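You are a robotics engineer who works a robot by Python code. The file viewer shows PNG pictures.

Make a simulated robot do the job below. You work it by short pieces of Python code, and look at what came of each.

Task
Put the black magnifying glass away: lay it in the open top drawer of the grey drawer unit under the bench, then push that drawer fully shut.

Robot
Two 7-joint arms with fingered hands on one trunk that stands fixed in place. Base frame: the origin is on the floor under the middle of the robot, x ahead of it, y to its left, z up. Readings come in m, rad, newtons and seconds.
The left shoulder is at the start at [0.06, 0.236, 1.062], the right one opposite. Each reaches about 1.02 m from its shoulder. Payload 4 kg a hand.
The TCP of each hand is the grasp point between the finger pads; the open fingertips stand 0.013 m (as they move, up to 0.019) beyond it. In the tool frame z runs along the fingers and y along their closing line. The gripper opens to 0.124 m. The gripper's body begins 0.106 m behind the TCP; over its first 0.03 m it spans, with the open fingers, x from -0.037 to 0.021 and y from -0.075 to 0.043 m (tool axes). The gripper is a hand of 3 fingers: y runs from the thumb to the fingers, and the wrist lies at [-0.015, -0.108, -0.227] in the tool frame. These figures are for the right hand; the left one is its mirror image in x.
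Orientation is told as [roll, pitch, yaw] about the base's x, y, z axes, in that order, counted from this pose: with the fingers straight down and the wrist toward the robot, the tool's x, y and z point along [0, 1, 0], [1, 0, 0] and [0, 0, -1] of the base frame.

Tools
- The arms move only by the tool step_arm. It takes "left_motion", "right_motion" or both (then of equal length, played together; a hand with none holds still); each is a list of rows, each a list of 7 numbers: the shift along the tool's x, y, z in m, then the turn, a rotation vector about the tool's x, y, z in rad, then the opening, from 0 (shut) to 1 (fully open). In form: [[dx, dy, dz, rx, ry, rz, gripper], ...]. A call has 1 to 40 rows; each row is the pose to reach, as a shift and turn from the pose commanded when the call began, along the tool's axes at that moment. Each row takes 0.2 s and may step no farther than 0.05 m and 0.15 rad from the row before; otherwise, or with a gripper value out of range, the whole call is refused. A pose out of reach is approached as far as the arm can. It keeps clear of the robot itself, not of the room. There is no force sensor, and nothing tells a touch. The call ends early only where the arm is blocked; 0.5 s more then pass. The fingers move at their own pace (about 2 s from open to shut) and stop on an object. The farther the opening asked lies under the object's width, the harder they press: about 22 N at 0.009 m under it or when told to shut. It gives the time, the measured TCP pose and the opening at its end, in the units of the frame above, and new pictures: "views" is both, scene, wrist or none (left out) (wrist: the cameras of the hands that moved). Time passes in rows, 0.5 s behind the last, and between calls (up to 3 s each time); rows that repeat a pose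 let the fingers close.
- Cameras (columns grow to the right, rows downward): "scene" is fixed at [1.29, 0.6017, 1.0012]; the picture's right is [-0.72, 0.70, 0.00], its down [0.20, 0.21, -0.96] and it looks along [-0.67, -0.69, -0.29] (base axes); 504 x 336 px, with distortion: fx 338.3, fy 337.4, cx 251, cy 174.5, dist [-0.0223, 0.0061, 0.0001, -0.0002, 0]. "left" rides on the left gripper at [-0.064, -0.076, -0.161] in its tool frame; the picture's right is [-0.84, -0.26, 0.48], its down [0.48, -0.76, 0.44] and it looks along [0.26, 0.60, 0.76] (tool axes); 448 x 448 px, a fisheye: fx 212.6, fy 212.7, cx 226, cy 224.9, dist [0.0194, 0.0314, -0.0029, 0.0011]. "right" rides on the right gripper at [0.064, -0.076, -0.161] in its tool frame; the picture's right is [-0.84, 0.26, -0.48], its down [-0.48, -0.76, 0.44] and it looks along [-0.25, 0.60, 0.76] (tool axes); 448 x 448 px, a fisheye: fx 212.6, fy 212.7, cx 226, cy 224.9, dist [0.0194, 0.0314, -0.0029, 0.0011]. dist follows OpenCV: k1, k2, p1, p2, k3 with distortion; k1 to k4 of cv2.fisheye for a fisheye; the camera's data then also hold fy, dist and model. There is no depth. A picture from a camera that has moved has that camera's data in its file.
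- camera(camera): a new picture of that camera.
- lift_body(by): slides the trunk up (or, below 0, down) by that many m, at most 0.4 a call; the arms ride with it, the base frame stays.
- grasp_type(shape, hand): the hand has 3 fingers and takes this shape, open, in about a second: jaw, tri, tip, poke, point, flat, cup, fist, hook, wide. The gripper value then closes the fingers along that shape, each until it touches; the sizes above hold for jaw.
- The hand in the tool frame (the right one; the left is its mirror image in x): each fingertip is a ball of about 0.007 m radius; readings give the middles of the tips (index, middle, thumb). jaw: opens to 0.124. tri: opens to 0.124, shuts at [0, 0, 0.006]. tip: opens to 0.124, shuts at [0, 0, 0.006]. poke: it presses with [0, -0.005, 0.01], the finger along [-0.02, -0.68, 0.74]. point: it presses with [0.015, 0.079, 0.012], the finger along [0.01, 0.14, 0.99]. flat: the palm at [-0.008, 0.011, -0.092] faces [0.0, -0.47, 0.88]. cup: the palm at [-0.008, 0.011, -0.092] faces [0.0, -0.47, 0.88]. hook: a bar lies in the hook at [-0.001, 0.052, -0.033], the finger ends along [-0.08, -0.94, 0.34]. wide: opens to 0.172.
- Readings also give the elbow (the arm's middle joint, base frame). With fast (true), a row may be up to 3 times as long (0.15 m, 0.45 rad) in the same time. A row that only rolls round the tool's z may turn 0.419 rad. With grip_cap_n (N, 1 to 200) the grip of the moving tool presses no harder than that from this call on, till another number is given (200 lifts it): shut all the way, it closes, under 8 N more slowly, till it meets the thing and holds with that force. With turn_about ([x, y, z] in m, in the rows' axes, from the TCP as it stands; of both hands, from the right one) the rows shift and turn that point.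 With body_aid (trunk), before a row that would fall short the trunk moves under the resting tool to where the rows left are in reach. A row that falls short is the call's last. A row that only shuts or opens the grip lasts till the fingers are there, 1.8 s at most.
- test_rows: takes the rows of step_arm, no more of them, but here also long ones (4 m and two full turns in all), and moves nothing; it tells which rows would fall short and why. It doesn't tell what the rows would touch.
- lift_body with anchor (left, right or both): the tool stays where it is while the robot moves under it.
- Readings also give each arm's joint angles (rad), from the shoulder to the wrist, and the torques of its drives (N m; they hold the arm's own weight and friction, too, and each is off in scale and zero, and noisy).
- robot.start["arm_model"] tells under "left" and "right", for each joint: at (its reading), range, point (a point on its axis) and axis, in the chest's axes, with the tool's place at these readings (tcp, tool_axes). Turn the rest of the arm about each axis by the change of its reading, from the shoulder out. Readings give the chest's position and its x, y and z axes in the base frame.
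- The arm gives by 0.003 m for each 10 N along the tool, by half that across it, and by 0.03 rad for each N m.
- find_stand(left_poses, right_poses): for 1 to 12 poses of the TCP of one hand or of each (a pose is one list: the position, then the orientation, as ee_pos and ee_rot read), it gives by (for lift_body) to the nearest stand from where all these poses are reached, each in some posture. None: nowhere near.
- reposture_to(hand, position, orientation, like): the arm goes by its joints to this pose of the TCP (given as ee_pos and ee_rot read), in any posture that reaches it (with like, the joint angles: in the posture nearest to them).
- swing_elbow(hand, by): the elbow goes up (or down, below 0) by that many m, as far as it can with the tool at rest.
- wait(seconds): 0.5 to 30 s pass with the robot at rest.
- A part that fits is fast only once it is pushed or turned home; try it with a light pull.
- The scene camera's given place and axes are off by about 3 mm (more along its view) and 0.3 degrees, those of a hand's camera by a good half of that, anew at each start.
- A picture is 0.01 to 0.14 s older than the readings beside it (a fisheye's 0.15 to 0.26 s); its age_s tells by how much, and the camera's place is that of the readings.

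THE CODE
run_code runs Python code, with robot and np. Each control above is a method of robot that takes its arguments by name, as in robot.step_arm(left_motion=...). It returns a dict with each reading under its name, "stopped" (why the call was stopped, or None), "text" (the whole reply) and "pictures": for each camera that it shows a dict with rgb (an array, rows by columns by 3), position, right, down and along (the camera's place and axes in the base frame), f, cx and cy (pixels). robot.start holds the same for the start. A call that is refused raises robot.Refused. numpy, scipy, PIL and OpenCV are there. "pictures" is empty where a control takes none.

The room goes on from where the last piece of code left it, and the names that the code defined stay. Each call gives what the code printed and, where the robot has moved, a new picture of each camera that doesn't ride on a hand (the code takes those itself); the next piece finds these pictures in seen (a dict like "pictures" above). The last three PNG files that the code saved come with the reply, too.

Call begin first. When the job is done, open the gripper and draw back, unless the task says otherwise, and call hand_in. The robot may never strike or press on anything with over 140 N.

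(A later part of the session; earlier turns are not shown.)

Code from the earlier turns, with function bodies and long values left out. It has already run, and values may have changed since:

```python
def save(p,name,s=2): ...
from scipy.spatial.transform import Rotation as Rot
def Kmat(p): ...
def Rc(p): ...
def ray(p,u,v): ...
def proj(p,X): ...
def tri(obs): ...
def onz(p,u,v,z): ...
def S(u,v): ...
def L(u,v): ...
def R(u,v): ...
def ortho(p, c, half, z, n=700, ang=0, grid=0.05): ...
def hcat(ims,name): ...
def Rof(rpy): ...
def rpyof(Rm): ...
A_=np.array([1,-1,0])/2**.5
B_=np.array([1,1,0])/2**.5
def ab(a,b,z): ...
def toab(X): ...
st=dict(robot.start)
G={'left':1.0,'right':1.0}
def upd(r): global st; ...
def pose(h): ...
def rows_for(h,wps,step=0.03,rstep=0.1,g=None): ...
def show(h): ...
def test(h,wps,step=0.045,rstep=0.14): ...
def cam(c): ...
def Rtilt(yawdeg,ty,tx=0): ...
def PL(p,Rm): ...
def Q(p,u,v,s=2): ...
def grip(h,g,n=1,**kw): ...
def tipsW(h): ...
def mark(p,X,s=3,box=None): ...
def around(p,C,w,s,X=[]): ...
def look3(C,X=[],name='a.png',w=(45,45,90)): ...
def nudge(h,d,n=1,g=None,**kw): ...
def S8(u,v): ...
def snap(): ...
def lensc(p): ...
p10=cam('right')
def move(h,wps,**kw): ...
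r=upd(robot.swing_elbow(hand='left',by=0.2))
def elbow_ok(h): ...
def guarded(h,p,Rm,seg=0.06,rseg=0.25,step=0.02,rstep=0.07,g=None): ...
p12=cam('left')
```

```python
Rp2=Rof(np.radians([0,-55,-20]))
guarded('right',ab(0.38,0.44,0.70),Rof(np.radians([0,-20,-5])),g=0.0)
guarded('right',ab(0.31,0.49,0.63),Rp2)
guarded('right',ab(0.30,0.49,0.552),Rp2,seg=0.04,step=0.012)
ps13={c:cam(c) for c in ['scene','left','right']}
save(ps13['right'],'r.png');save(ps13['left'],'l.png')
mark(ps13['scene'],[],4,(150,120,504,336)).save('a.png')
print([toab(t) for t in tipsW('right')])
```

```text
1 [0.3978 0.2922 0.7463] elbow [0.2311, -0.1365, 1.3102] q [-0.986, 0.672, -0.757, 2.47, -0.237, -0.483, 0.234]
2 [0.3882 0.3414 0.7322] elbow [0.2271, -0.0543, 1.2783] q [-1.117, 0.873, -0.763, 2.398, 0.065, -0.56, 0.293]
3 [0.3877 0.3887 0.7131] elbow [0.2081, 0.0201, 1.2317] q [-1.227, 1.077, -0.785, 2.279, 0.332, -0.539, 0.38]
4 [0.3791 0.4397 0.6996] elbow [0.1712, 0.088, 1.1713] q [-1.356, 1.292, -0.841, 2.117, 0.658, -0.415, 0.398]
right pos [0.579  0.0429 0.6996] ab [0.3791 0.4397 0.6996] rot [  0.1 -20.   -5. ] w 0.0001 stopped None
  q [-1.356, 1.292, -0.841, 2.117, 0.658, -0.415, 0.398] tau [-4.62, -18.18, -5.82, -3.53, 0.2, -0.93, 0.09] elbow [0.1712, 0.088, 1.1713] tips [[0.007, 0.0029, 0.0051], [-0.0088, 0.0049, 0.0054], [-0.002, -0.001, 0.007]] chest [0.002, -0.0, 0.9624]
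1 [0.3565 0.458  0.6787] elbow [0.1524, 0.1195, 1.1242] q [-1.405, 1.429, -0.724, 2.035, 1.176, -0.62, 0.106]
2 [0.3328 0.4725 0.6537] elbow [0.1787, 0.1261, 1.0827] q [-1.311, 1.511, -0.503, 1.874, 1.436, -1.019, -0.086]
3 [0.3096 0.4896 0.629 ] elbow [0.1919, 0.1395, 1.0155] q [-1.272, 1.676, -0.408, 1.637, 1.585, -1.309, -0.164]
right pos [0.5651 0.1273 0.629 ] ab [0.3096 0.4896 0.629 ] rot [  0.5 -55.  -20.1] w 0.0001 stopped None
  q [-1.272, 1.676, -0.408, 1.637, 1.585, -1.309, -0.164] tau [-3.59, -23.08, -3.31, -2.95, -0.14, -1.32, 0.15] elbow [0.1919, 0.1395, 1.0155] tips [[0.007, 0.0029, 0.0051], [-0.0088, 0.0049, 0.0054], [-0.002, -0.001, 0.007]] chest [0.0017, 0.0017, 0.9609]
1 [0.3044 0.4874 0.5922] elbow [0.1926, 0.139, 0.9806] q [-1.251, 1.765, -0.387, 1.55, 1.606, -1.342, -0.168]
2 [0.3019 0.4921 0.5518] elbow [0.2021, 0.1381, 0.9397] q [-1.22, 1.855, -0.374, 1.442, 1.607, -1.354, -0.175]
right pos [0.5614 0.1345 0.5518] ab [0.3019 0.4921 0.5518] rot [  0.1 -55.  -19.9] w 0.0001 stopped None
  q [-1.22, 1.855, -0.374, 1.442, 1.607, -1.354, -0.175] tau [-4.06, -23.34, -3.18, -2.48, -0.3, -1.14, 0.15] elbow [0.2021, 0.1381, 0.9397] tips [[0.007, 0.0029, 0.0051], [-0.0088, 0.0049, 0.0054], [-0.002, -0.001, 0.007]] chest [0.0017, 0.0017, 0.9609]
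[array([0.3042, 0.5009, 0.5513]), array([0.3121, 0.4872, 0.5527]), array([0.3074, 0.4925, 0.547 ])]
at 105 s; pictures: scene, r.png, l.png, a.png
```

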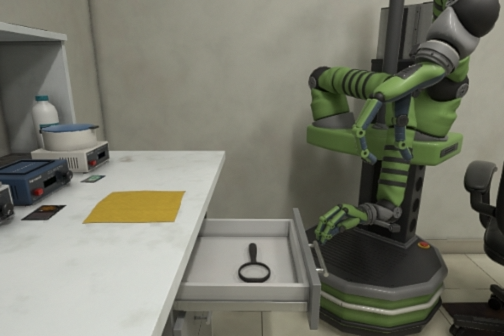

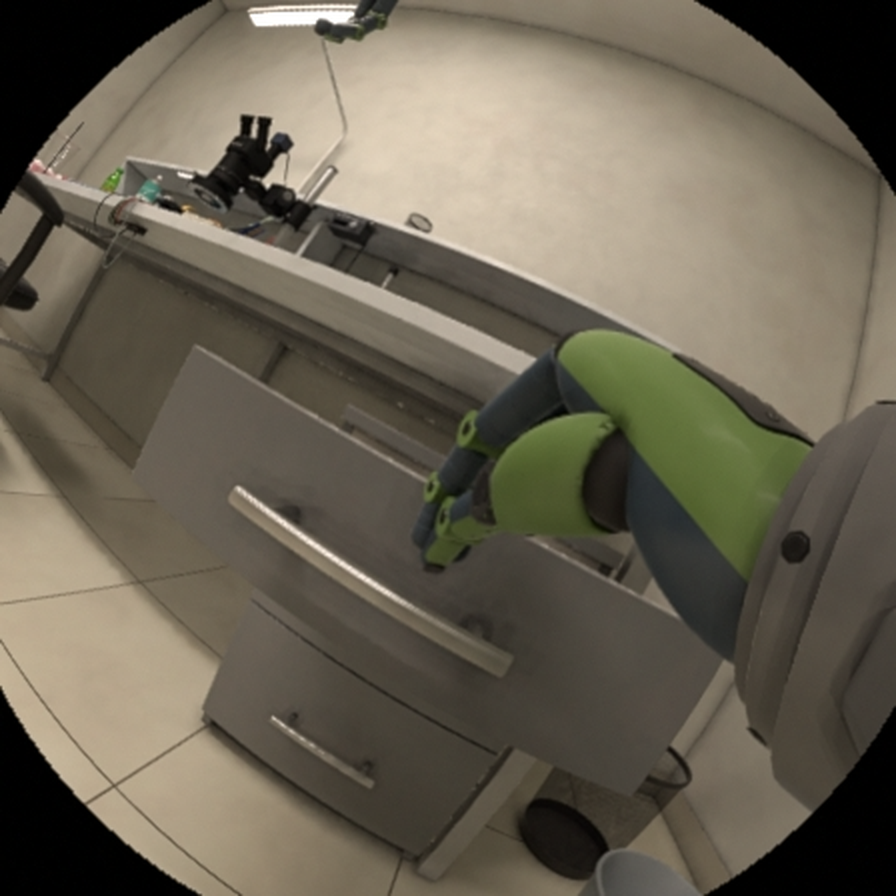

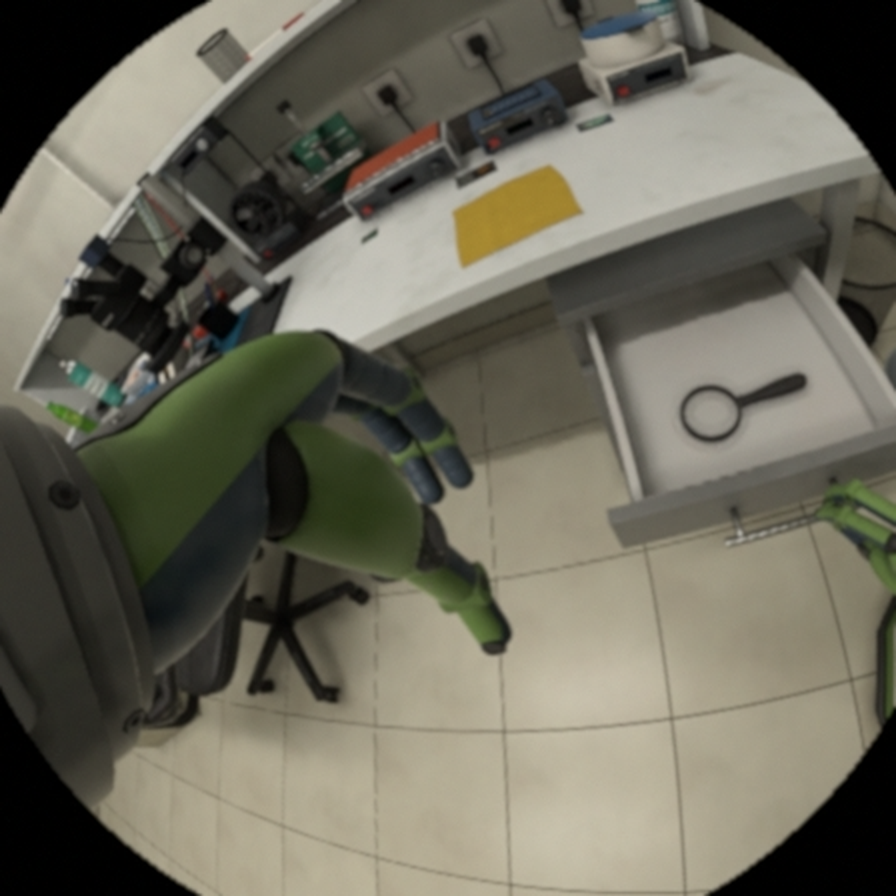

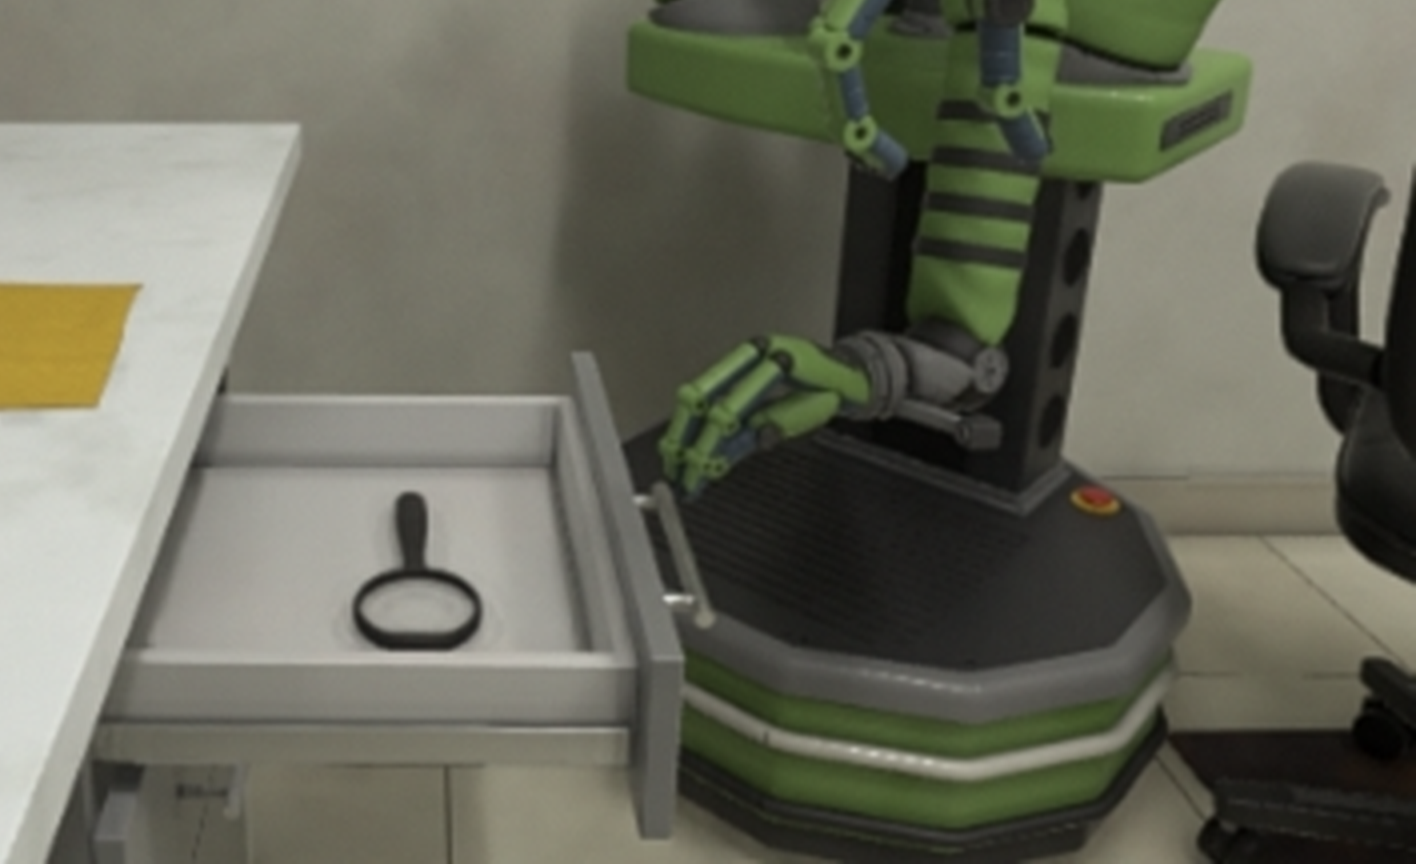

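```python
move('right',[(ab(0.325,0.492,0.547),Rp2)],step=0.008)
move('right',[(ab(0.39,0.492,0.547),Rp2)],step=0.005)
ps14={c:cam(c) for c in ['scene','left','right']}
save(ps14['right'],'r.png')
mark(ps14['scene'],[],4,(150,120,504,336)).save('a.png')
```

```text
right pos [0.5773 0.1184 0.5444] ab [0.3245 0.4919 0.5444] rot [  0.3 -54.9 -19.9] w 0.0001 stopped None
  q [-1.189, 1.866, -0.401, 1.449, 1.58, -1.332, -0.148] tau [-4.19, -23.74, -3.6, -2.35, -0.29, -1.16, 0.18] elbow [0.2124, 0.1312, 0.9354] tips [[0.007, 0.0029, 0.0051], [-0.0088, 0.0049, 0.0054], [-0.002, -0.001, 0.007]] chest [0.0018, 0.0017, 0.9609]
right pos [0.6216 0.0744 0.5475] ab [0.3869 0.4921 0.5475] rot [ -0.1 -54.8 -19.9] w 0.0001 stopped None
  q [-1.11, 1.857, -0.48, 1.48, 1.503, -1.271, -0.091] tau [-3.22, -24.04, -6.01, -1.75, 0.16, -1.62, 0.14] elbow [0.2406, 0.1165, 0.9379] tips [[0.007, 0.0029, 0.0051], [-0.0095, 0.004, 0.0042], [-0.002, -0.0026, 0.0074]] chest [0.0018, 0.0017, 0.9608]
at 109 s; pictures: scene, r.png, a.png
```

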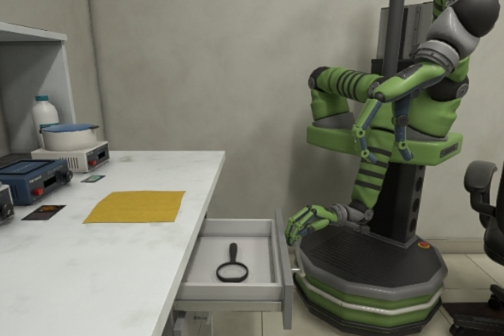

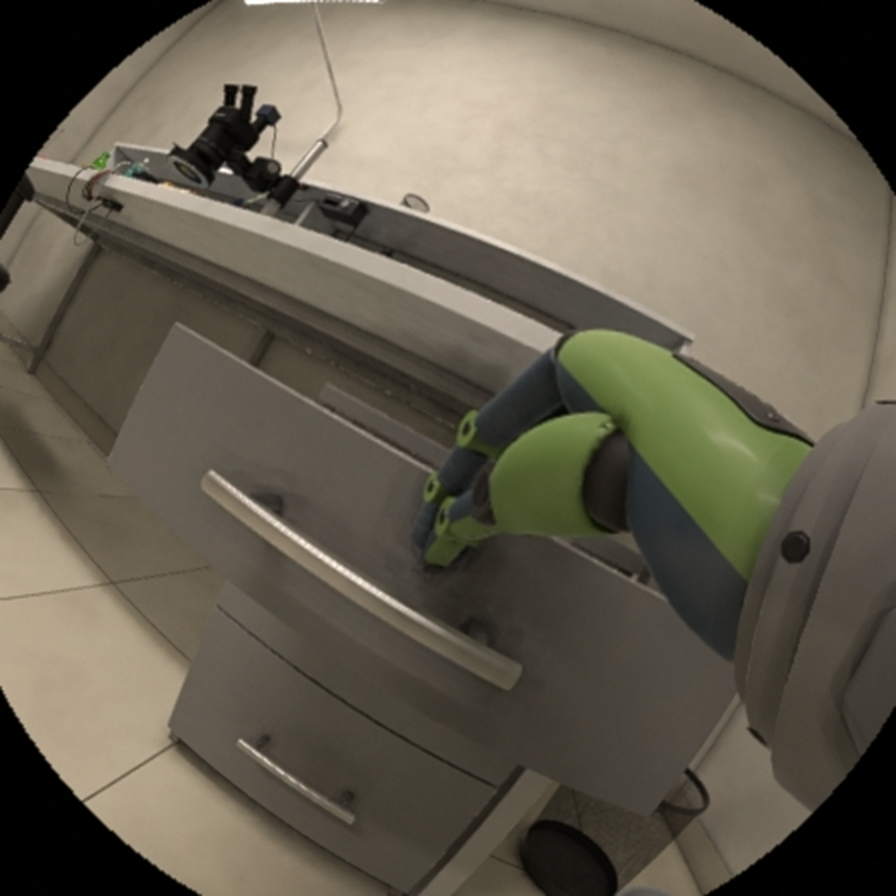

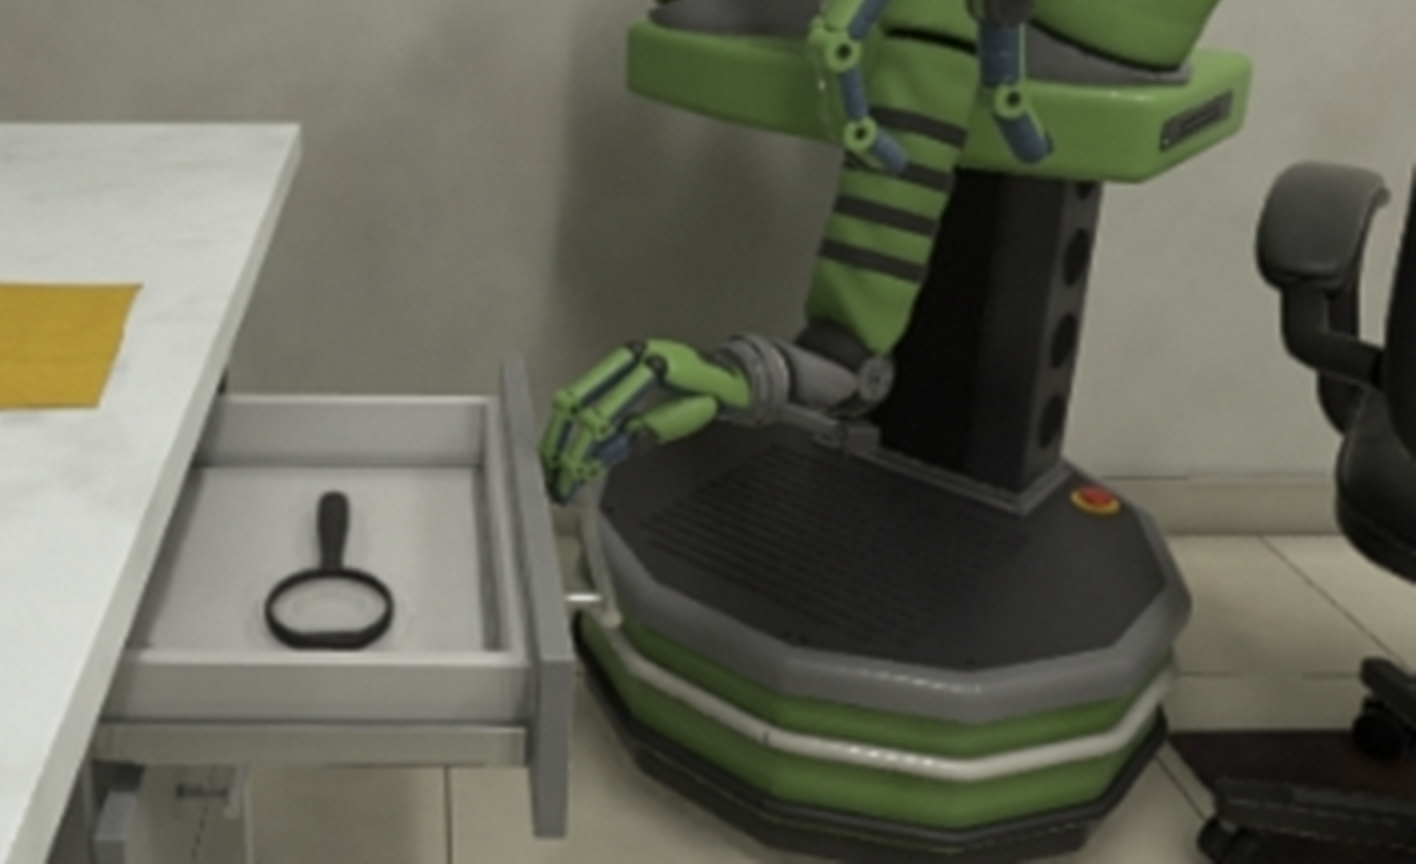

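```python
move('right',[(ab(0.49,0.492,0.547),Rp2)],step=0.008)
pm=cam('left')
move('right',[(ab(0.585,0.492,0.547),Rp2)],step=0.007)
ps15={c:cam(c) for c in ['scene','left','right']}
save(ps15['right'],'r.png')
hcat([mark(pm,[],4,(250,80,448,260)),mark(ps15['left'],[],4,(250,80,448,260))],'l.png')
mark(ps15['scene'],[],5,(130,170,330,336)).save('a.png')
```

```text
right pos [0.6944 0.0005 0.5495] ab [0.4907 0.4914 0.5495] rot [ -0.6 -55.  -20. ] w 0.0001 stopped None
  q [-0.97, 1.873, -0.623, 1.464, 1.386, -1.171, -0.014] tau [-3.39, -21.97, -6.04, -1.73, 0.37, -0.97, 0.14] elbow [0.2861, 0.0906, 0.9264] tips [[0.007, 0.0029, 0.0051], [-0.0095, 0.004, 0.0042], [-0.002, -0.0026, 0.0074]] chest [0.0024, 0.0001, 0.9642]
right pos [ 0.7614 -0.0659  0.5443] ab [0.585  0.4918 0.5443] rot [ -0.2 -55.3 -19.9] w 0.0001 stopped None
  q [-0.787, 1.862, -0.71, 1.393, 1.218, -1.129, 0.042] tau [-4.53, -23.77, -6.51, -1.96, 0.65, -1.22, 0.11] elbow [0.3414, 0.0411, 0.9138] tips [[0.007, 0.0029, 0.0051], [-0.0095, 0.004, 0.0042], [-0.0012, -0.002, 0.007]] chest [0.0014, 0.001, 0.9622]
at 116 s; pictures: scene, r.png, l.png, a.png
```

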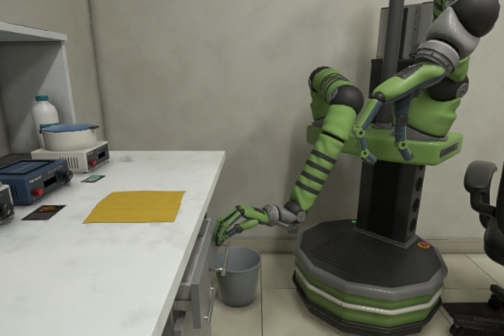

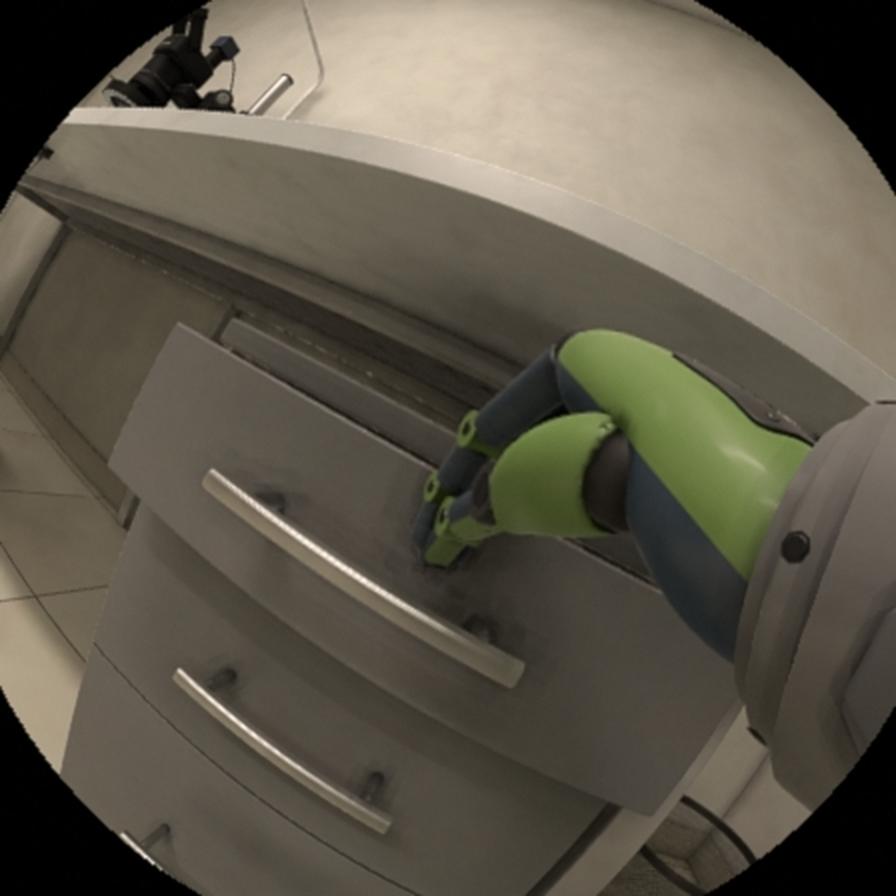

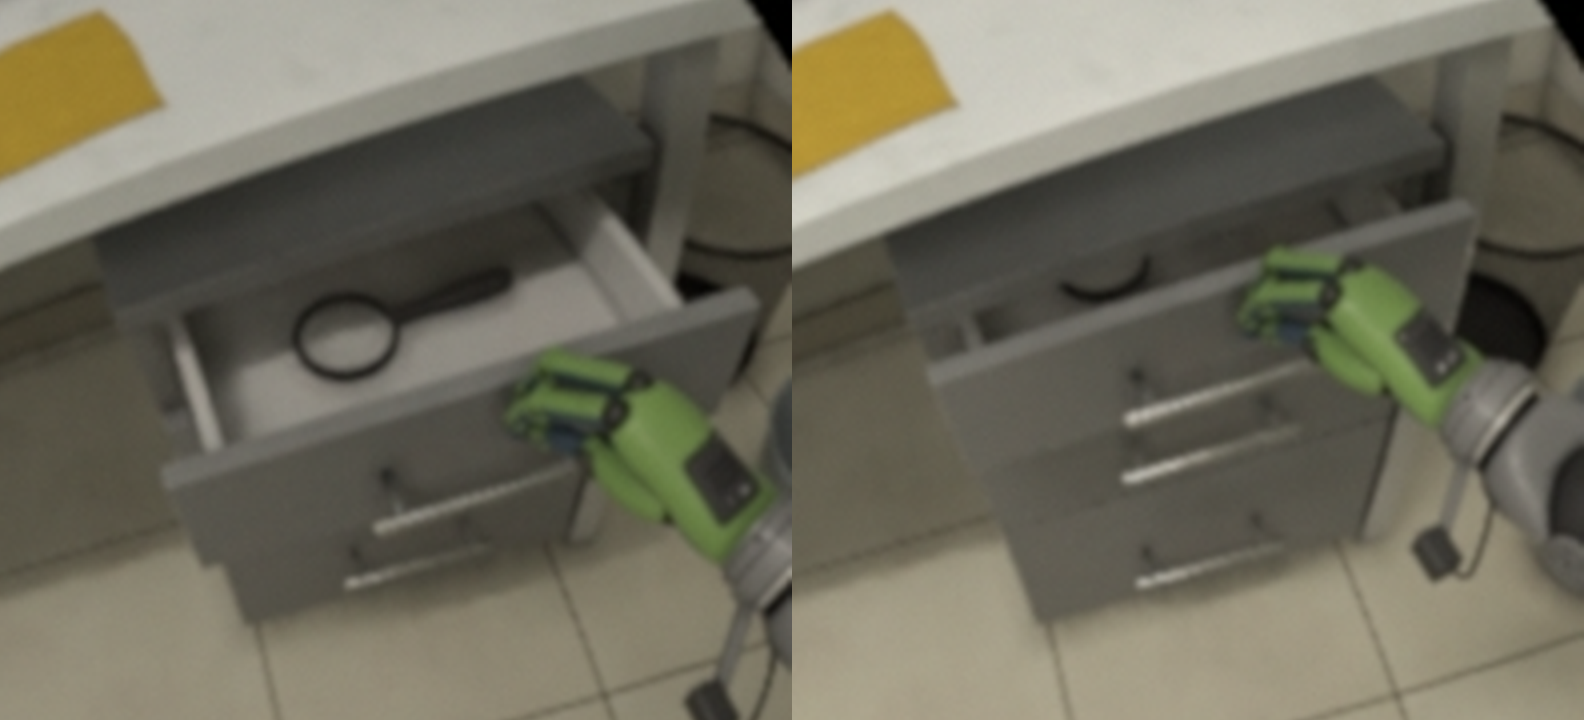

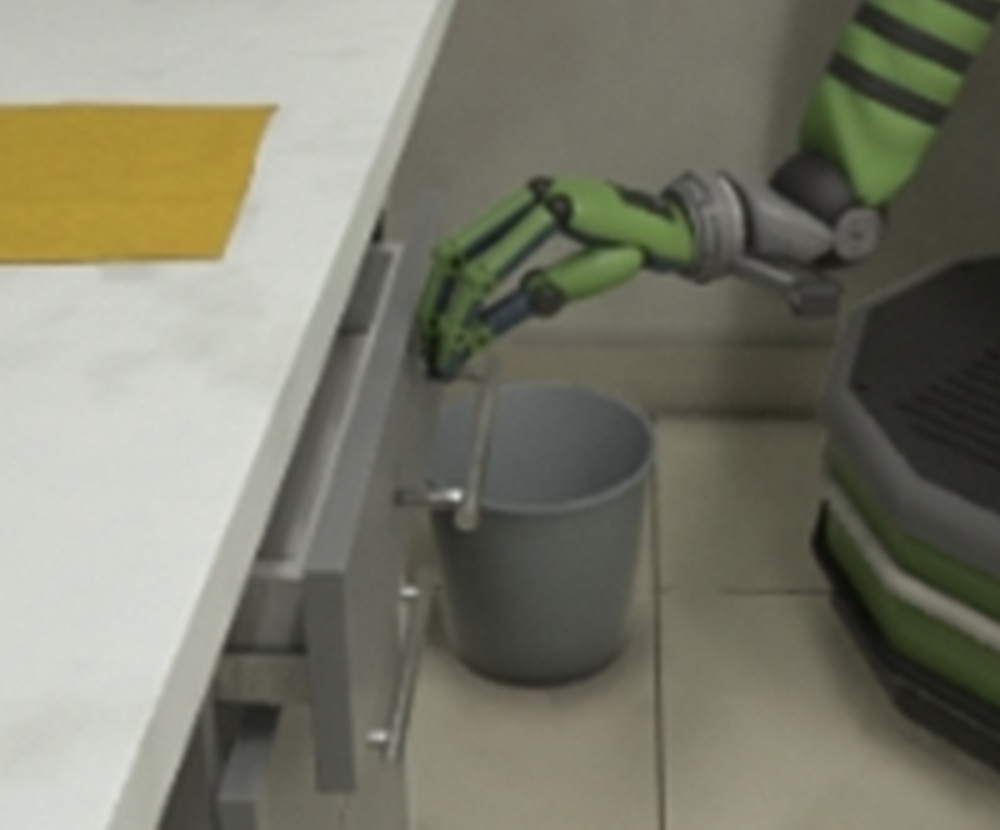

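```python
def onb(p,u,v,b):
    o,d=ray(p,u,v);return toab(o+d*(b-o@B_)/(d@B_))
def S15(u,v):return (ps15['scene'],130+(u+.5)/5-.5,170+(v+.5)/5-.5)
print('top',onb(*S15(343,572),0.724),onb(*S15(353,790),0.724),'second',onb(*S15(258,800),0.724))
print('handles',onb(*S15(466,520),0.60),onb(*S15(392,752),0.60))
move('right',[(ab(0.618,0.492,0.547),Rp2)],step=0.004)
ims=[];ims2=[]
def snap2():
    ims.append(mark(cam('scene'),[],6,(160,200,240,336)));ims2.append(mark(cam('right'),[],2,(40,130,280,430)))
snap2()
for i in range(3):
    r=nudge('right',A_*0.004,n=2);snap2()
    if r['stopped']:break
hcat(ims,'a.png');hcat(ims2,'b.png')
```

```text
top [0.6061 0.724  0.5727] [0.607  0.724  0.4599] second [0.6496 0.724  0.4539]
handles [0.5669 0.6    0.5172] [0.6095 0.6    0.3754]
right pos [ 0.7865 -0.0892  0.5495] ab [0.6192 0.4931 0.5495] rot [  0.1 -54.8 -20.2] w 0.0001 stopped None
  q [-0.73, 1.852, -0.749, 1.356, 1.175, -1.091, 0.051] tau [-8.19, -23.16, -4.78, -3.19, 0.12, -1.34, 0.11] elbow [0.3557, 0.0247, 0.911] tips [[0.007, 0.0029, 0.0051], [-0.0095, 0.004, 0.0042], [-0.0021, -0.0014, 0.0071]] chest [0.0015, 0.0008, 0.9622]
right pos [ 0.7902 -0.092   0.5493] ab [0.6238 0.4937 0.5493] rot [  0.1 -54.8 -20.1] w 0.0001 stopped None
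  q [-0.721, 1.854, -0.754, 1.349, 1.169, -1.087, 0.051] tau [-7.64, -23.11, -5.42, -3.26, -0.07, -1.18, 0.18] elbow [0.3587, 0.0228, 0.9094] tips [[0.007, 0.0029, 0.0051], [-0.0095, 0.004, 0.0042], [-0.0021, -0.0014, 0.0071]] chest [0.0015, 0.0008, 0.9622]
right pos [ 0.7918 -0.0925  0.5487] ab [0.6253 0.4945 0.5487] rot [  0.1 -54.8 -20.2] w 0.0001 stopped None
  q [-0.714, 1.855, -0.756, 1.34, 1.166, -1.084, 0.049] tau [-7.3, -23.3, -5.31, -3.23, 0.01, -1.17, 0.09] elbow [0.3612, 0.0248, 0.9086] tips [[0.007, 0.0029, 0.0051], [-0.0095, 0.004, 0.0042], [-0.0021, -0.0014, 0.0071]] chest [0.0015, 0.0008, 0.9622]
right pos [ 0.7937 -0.0955  0.5484] ab [0.6288 0.4937 0.5484] rot [  0.1 -54.8 -20.1] w 0.0001 stopped None
  q [-0.71, 1.855, -0.759, 1.337, 1.162, -1.082, 0.051] tau [-6.09, -23.59, -6.37, -3.07, 0.18, -1.26, 0.09] elbow [0.3594, 0.0213, 0.9079] tips [[0.007, 0.0029, 0.0051], [-0.0095, 0.004, 0.0042], [-0.0023, -0.0019, 0.0058]] chest [0.0014, 0.0009, 0.9622]
at 121 s; pictures: scene, a.png, b.png
```

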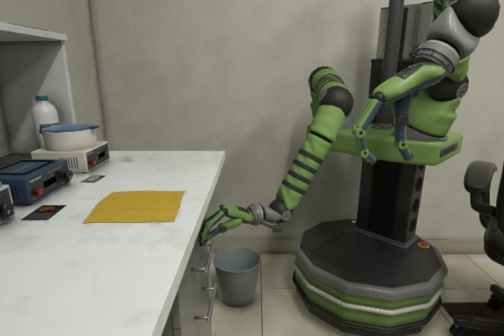

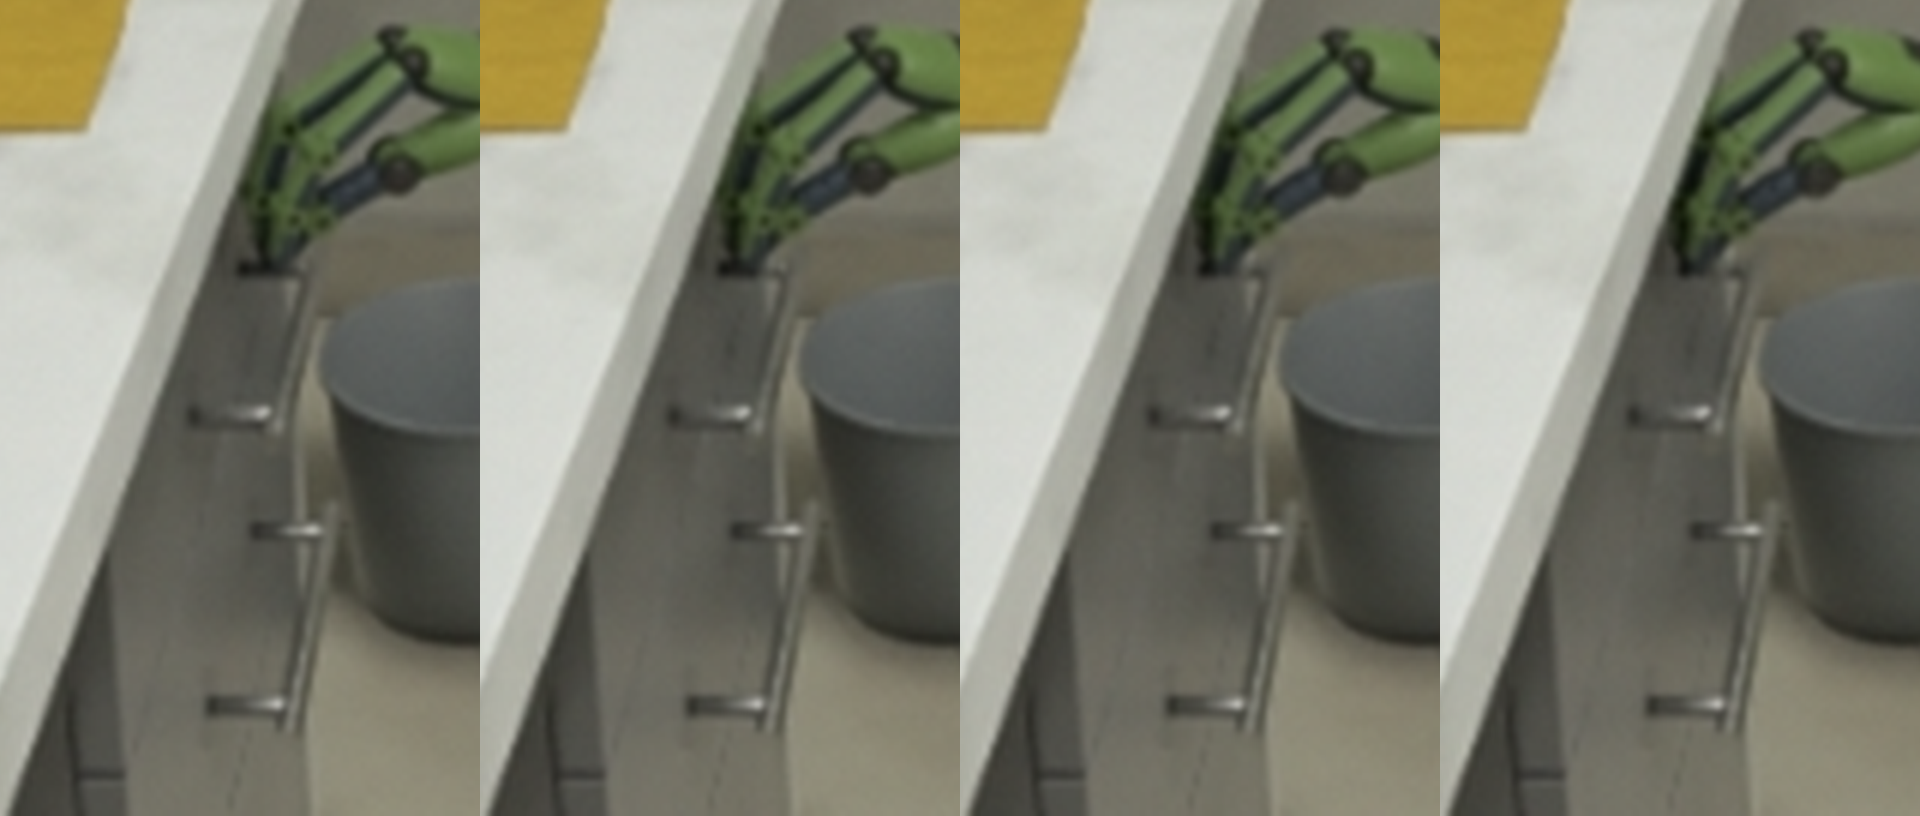

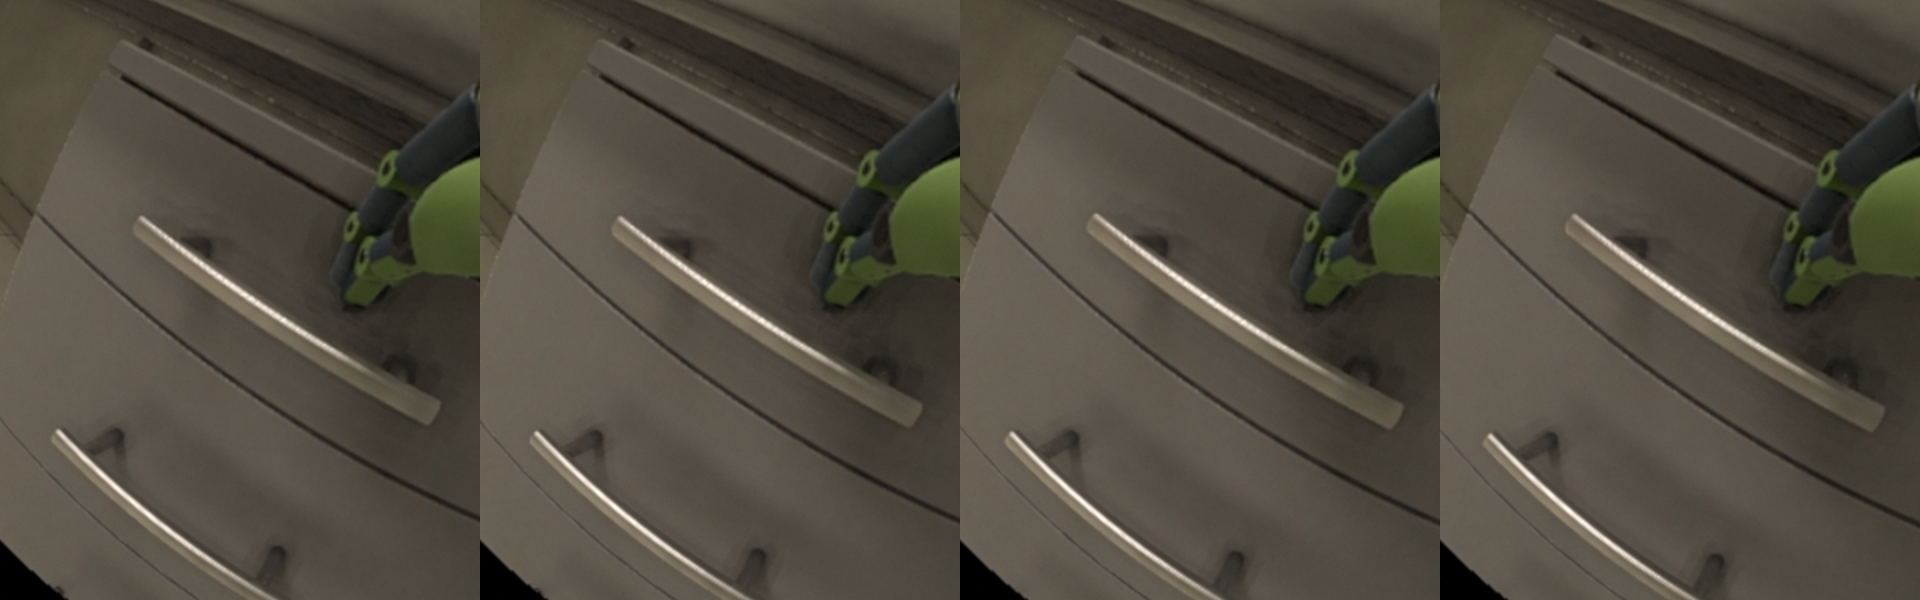

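```python
ims=[];ims2=[]
nudge('right',A_*0.002,n=2);snap2()
move('right',[(ab(0.56,0.492,0.555),Rp2)],step=0.012)
guarded('right',ab(0.46,0.46,0.62),Rof(np.radians([0,-45,-20])))
grip('right',1.0); grip('left',1.0)
upd(robot.wait(seconds=3))
snap2()
hcat(ims,'a.png')
ps16={c:cam(c) for c in ['scene','left','right']}
save(ps16['right'],'r.png');save(ps16['left'],'l.png')
```

```text
right pos [ 0.7942 -0.096   0.5489] ab [0.6295 0.4937 0.5489] rot [  0.1 -54.9 -19.9] w 0.0001 stopped None
  q [-0.709, 1.855, -0.761, 1.337, 1.161, -1.084, 0.052] tau [-3.46, -24.26, -8.29, -2.22, 0.92, -1.44, 0.04] elbow [0.3594, 0.0213, 0.9079] tips [[0.007, 0.0029, 0.0051], [-0.0093, 0.0025, 0.0056], [-0.0018, -0.0021, 0.0065]] chest [0.0013, 0.0011, 0.9622]
right pos [ 0.7457 -0.0509  0.5569] ab [0.5633 0.4913 0.5569] rot [  0.3 -54.8 -20.1] w 0.0001 stopped None
  q [-0.836, 1.834, -0.684, 1.449, 1.236, -1.138, 0.044] tau [-7.65, -23.7, -4.66, -2.37, 0.11, -1.36, 0.12] elbow [0.3303, 0.0558, 0.9272] tips [[0.007, 0.0029, 0.0051], [-0.0095, 0.004, 0.0055], [-0.0019, -0.0007, 0.0064]] chest [0.0014, 0.0009, 0.9622]
1 [0.5302 0.4831 0.5759] elbow [0.3122, 0.0728, 0.9655] q [-0.911, 1.749, -0.637, 1.58, 1.232, -1.117, 0.054]
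2 [0.496  0.4685 0.5994] elbow [0.2967, 0.0843, 1.0074] q [-0.986, 1.651, -0.595, 1.721, 1.229, -1.1, 0.066]
3 [0.4588 0.46   0.6179] elbow [0.2743, 0.0884, 1.0451] q [-1.054, 1.562, -0.56, 1.813, 1.264, -1.058, 0.021]
right pos [0.6497 0.0008 0.6179] ab [0.4588 0.46   0.6179] rot [ -0.6 -44.9 -19.8] w 0.0001 stopped None
  q [-1.054, 1.562, -0.56, 1.813, 1.264, -1.058, 0.021] tau [-6.26, -22.26, -3.91, -2.19, 0.08, -1.16, 0.12] elbow [0.2743, 0.0884, 1.0451] tips [[0.007, 0.0029, 0.0051], [-0.0095, 0.004, 0.0055], [-0.0019, -0.0007, 0.0064]] chest [0.0016, 0.0013, 0.9599]
1.0 0.1238 [[0.0072, 0.0694, 0.005], [-0.0094, 0.0684, 0.0046], [0.0001, -0.0682, 0.0027]] None
1.0 0.1185 [[-0.0067, 0.0683, 0.0054], [0.0096, 0.0686, 0.0049], [0.0003, -0.0687, 0.0013]] None
at 132 s; pictures: scene, a.png, r.png, l.png
```

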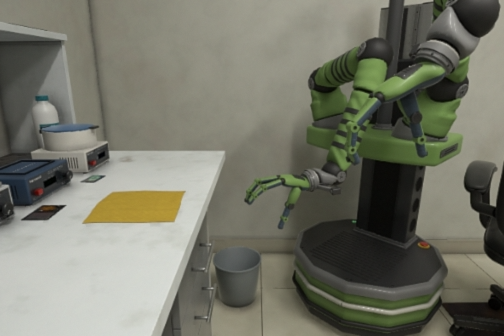

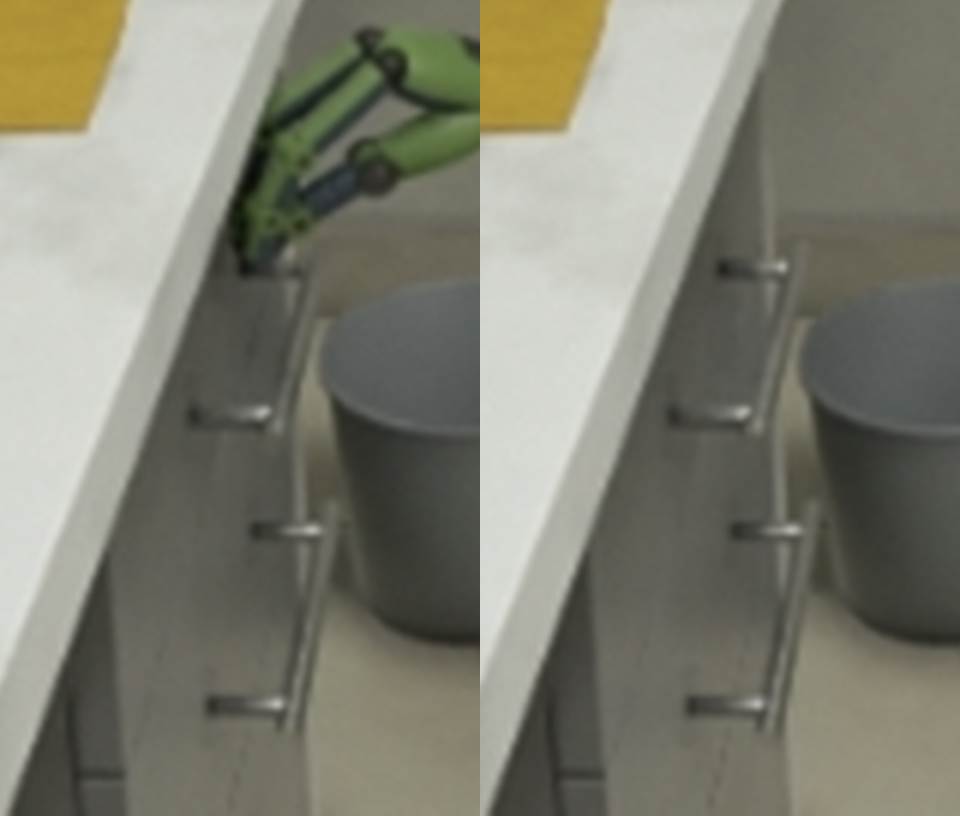

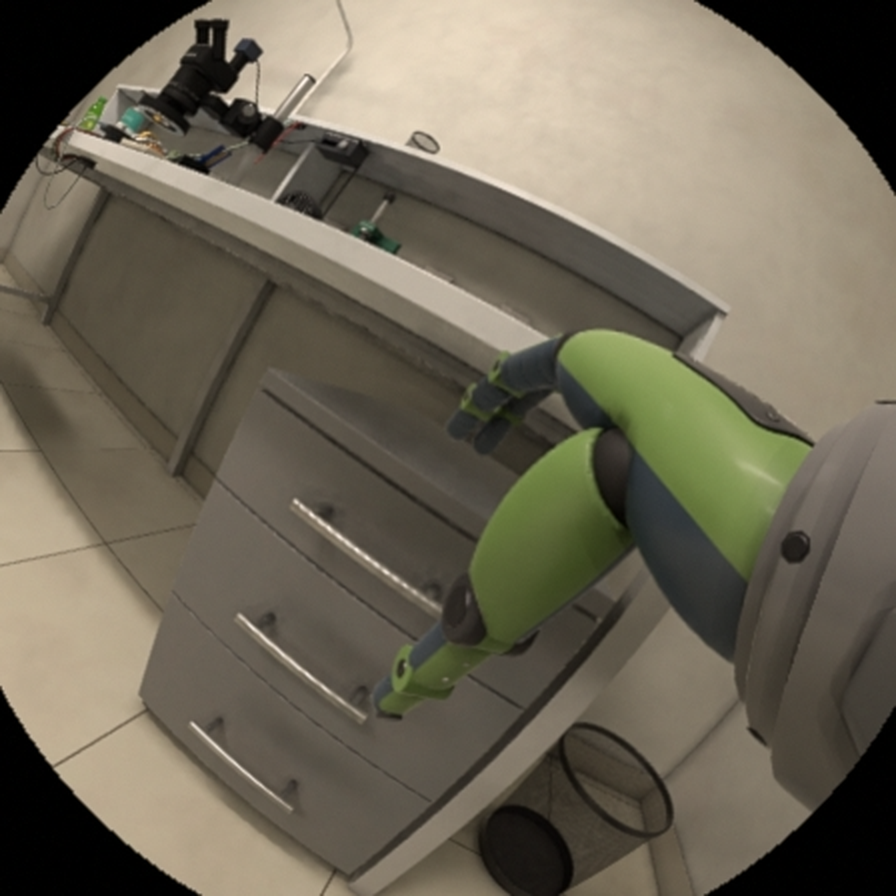

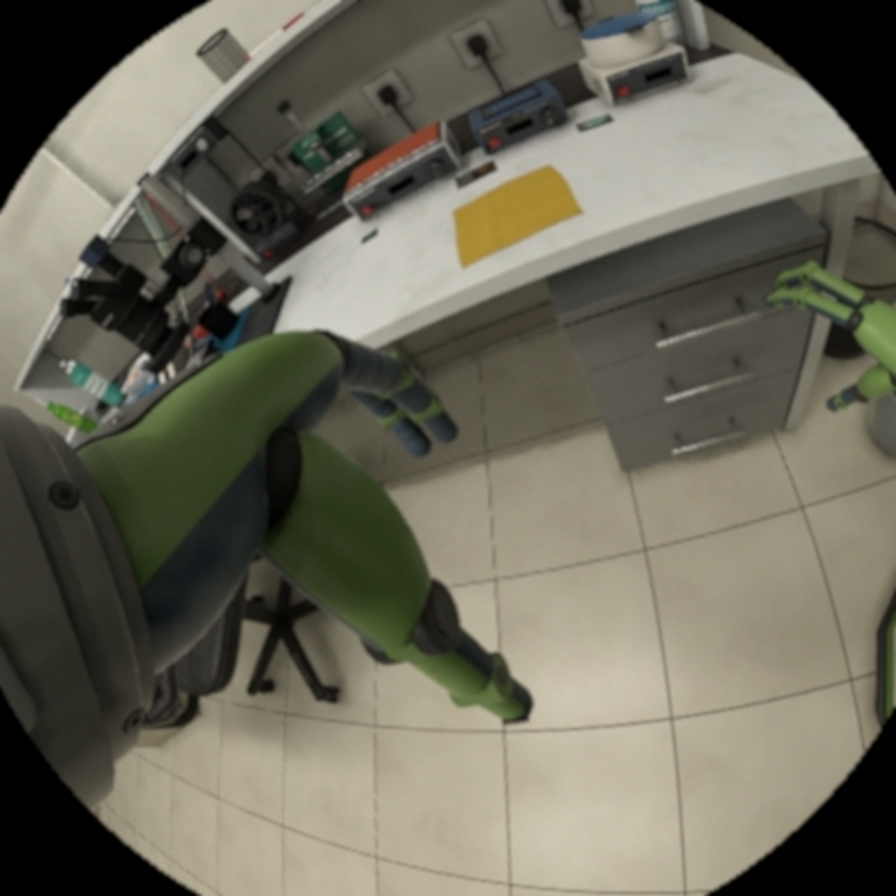

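Request:
hand_in()

```text
Handed in.
```

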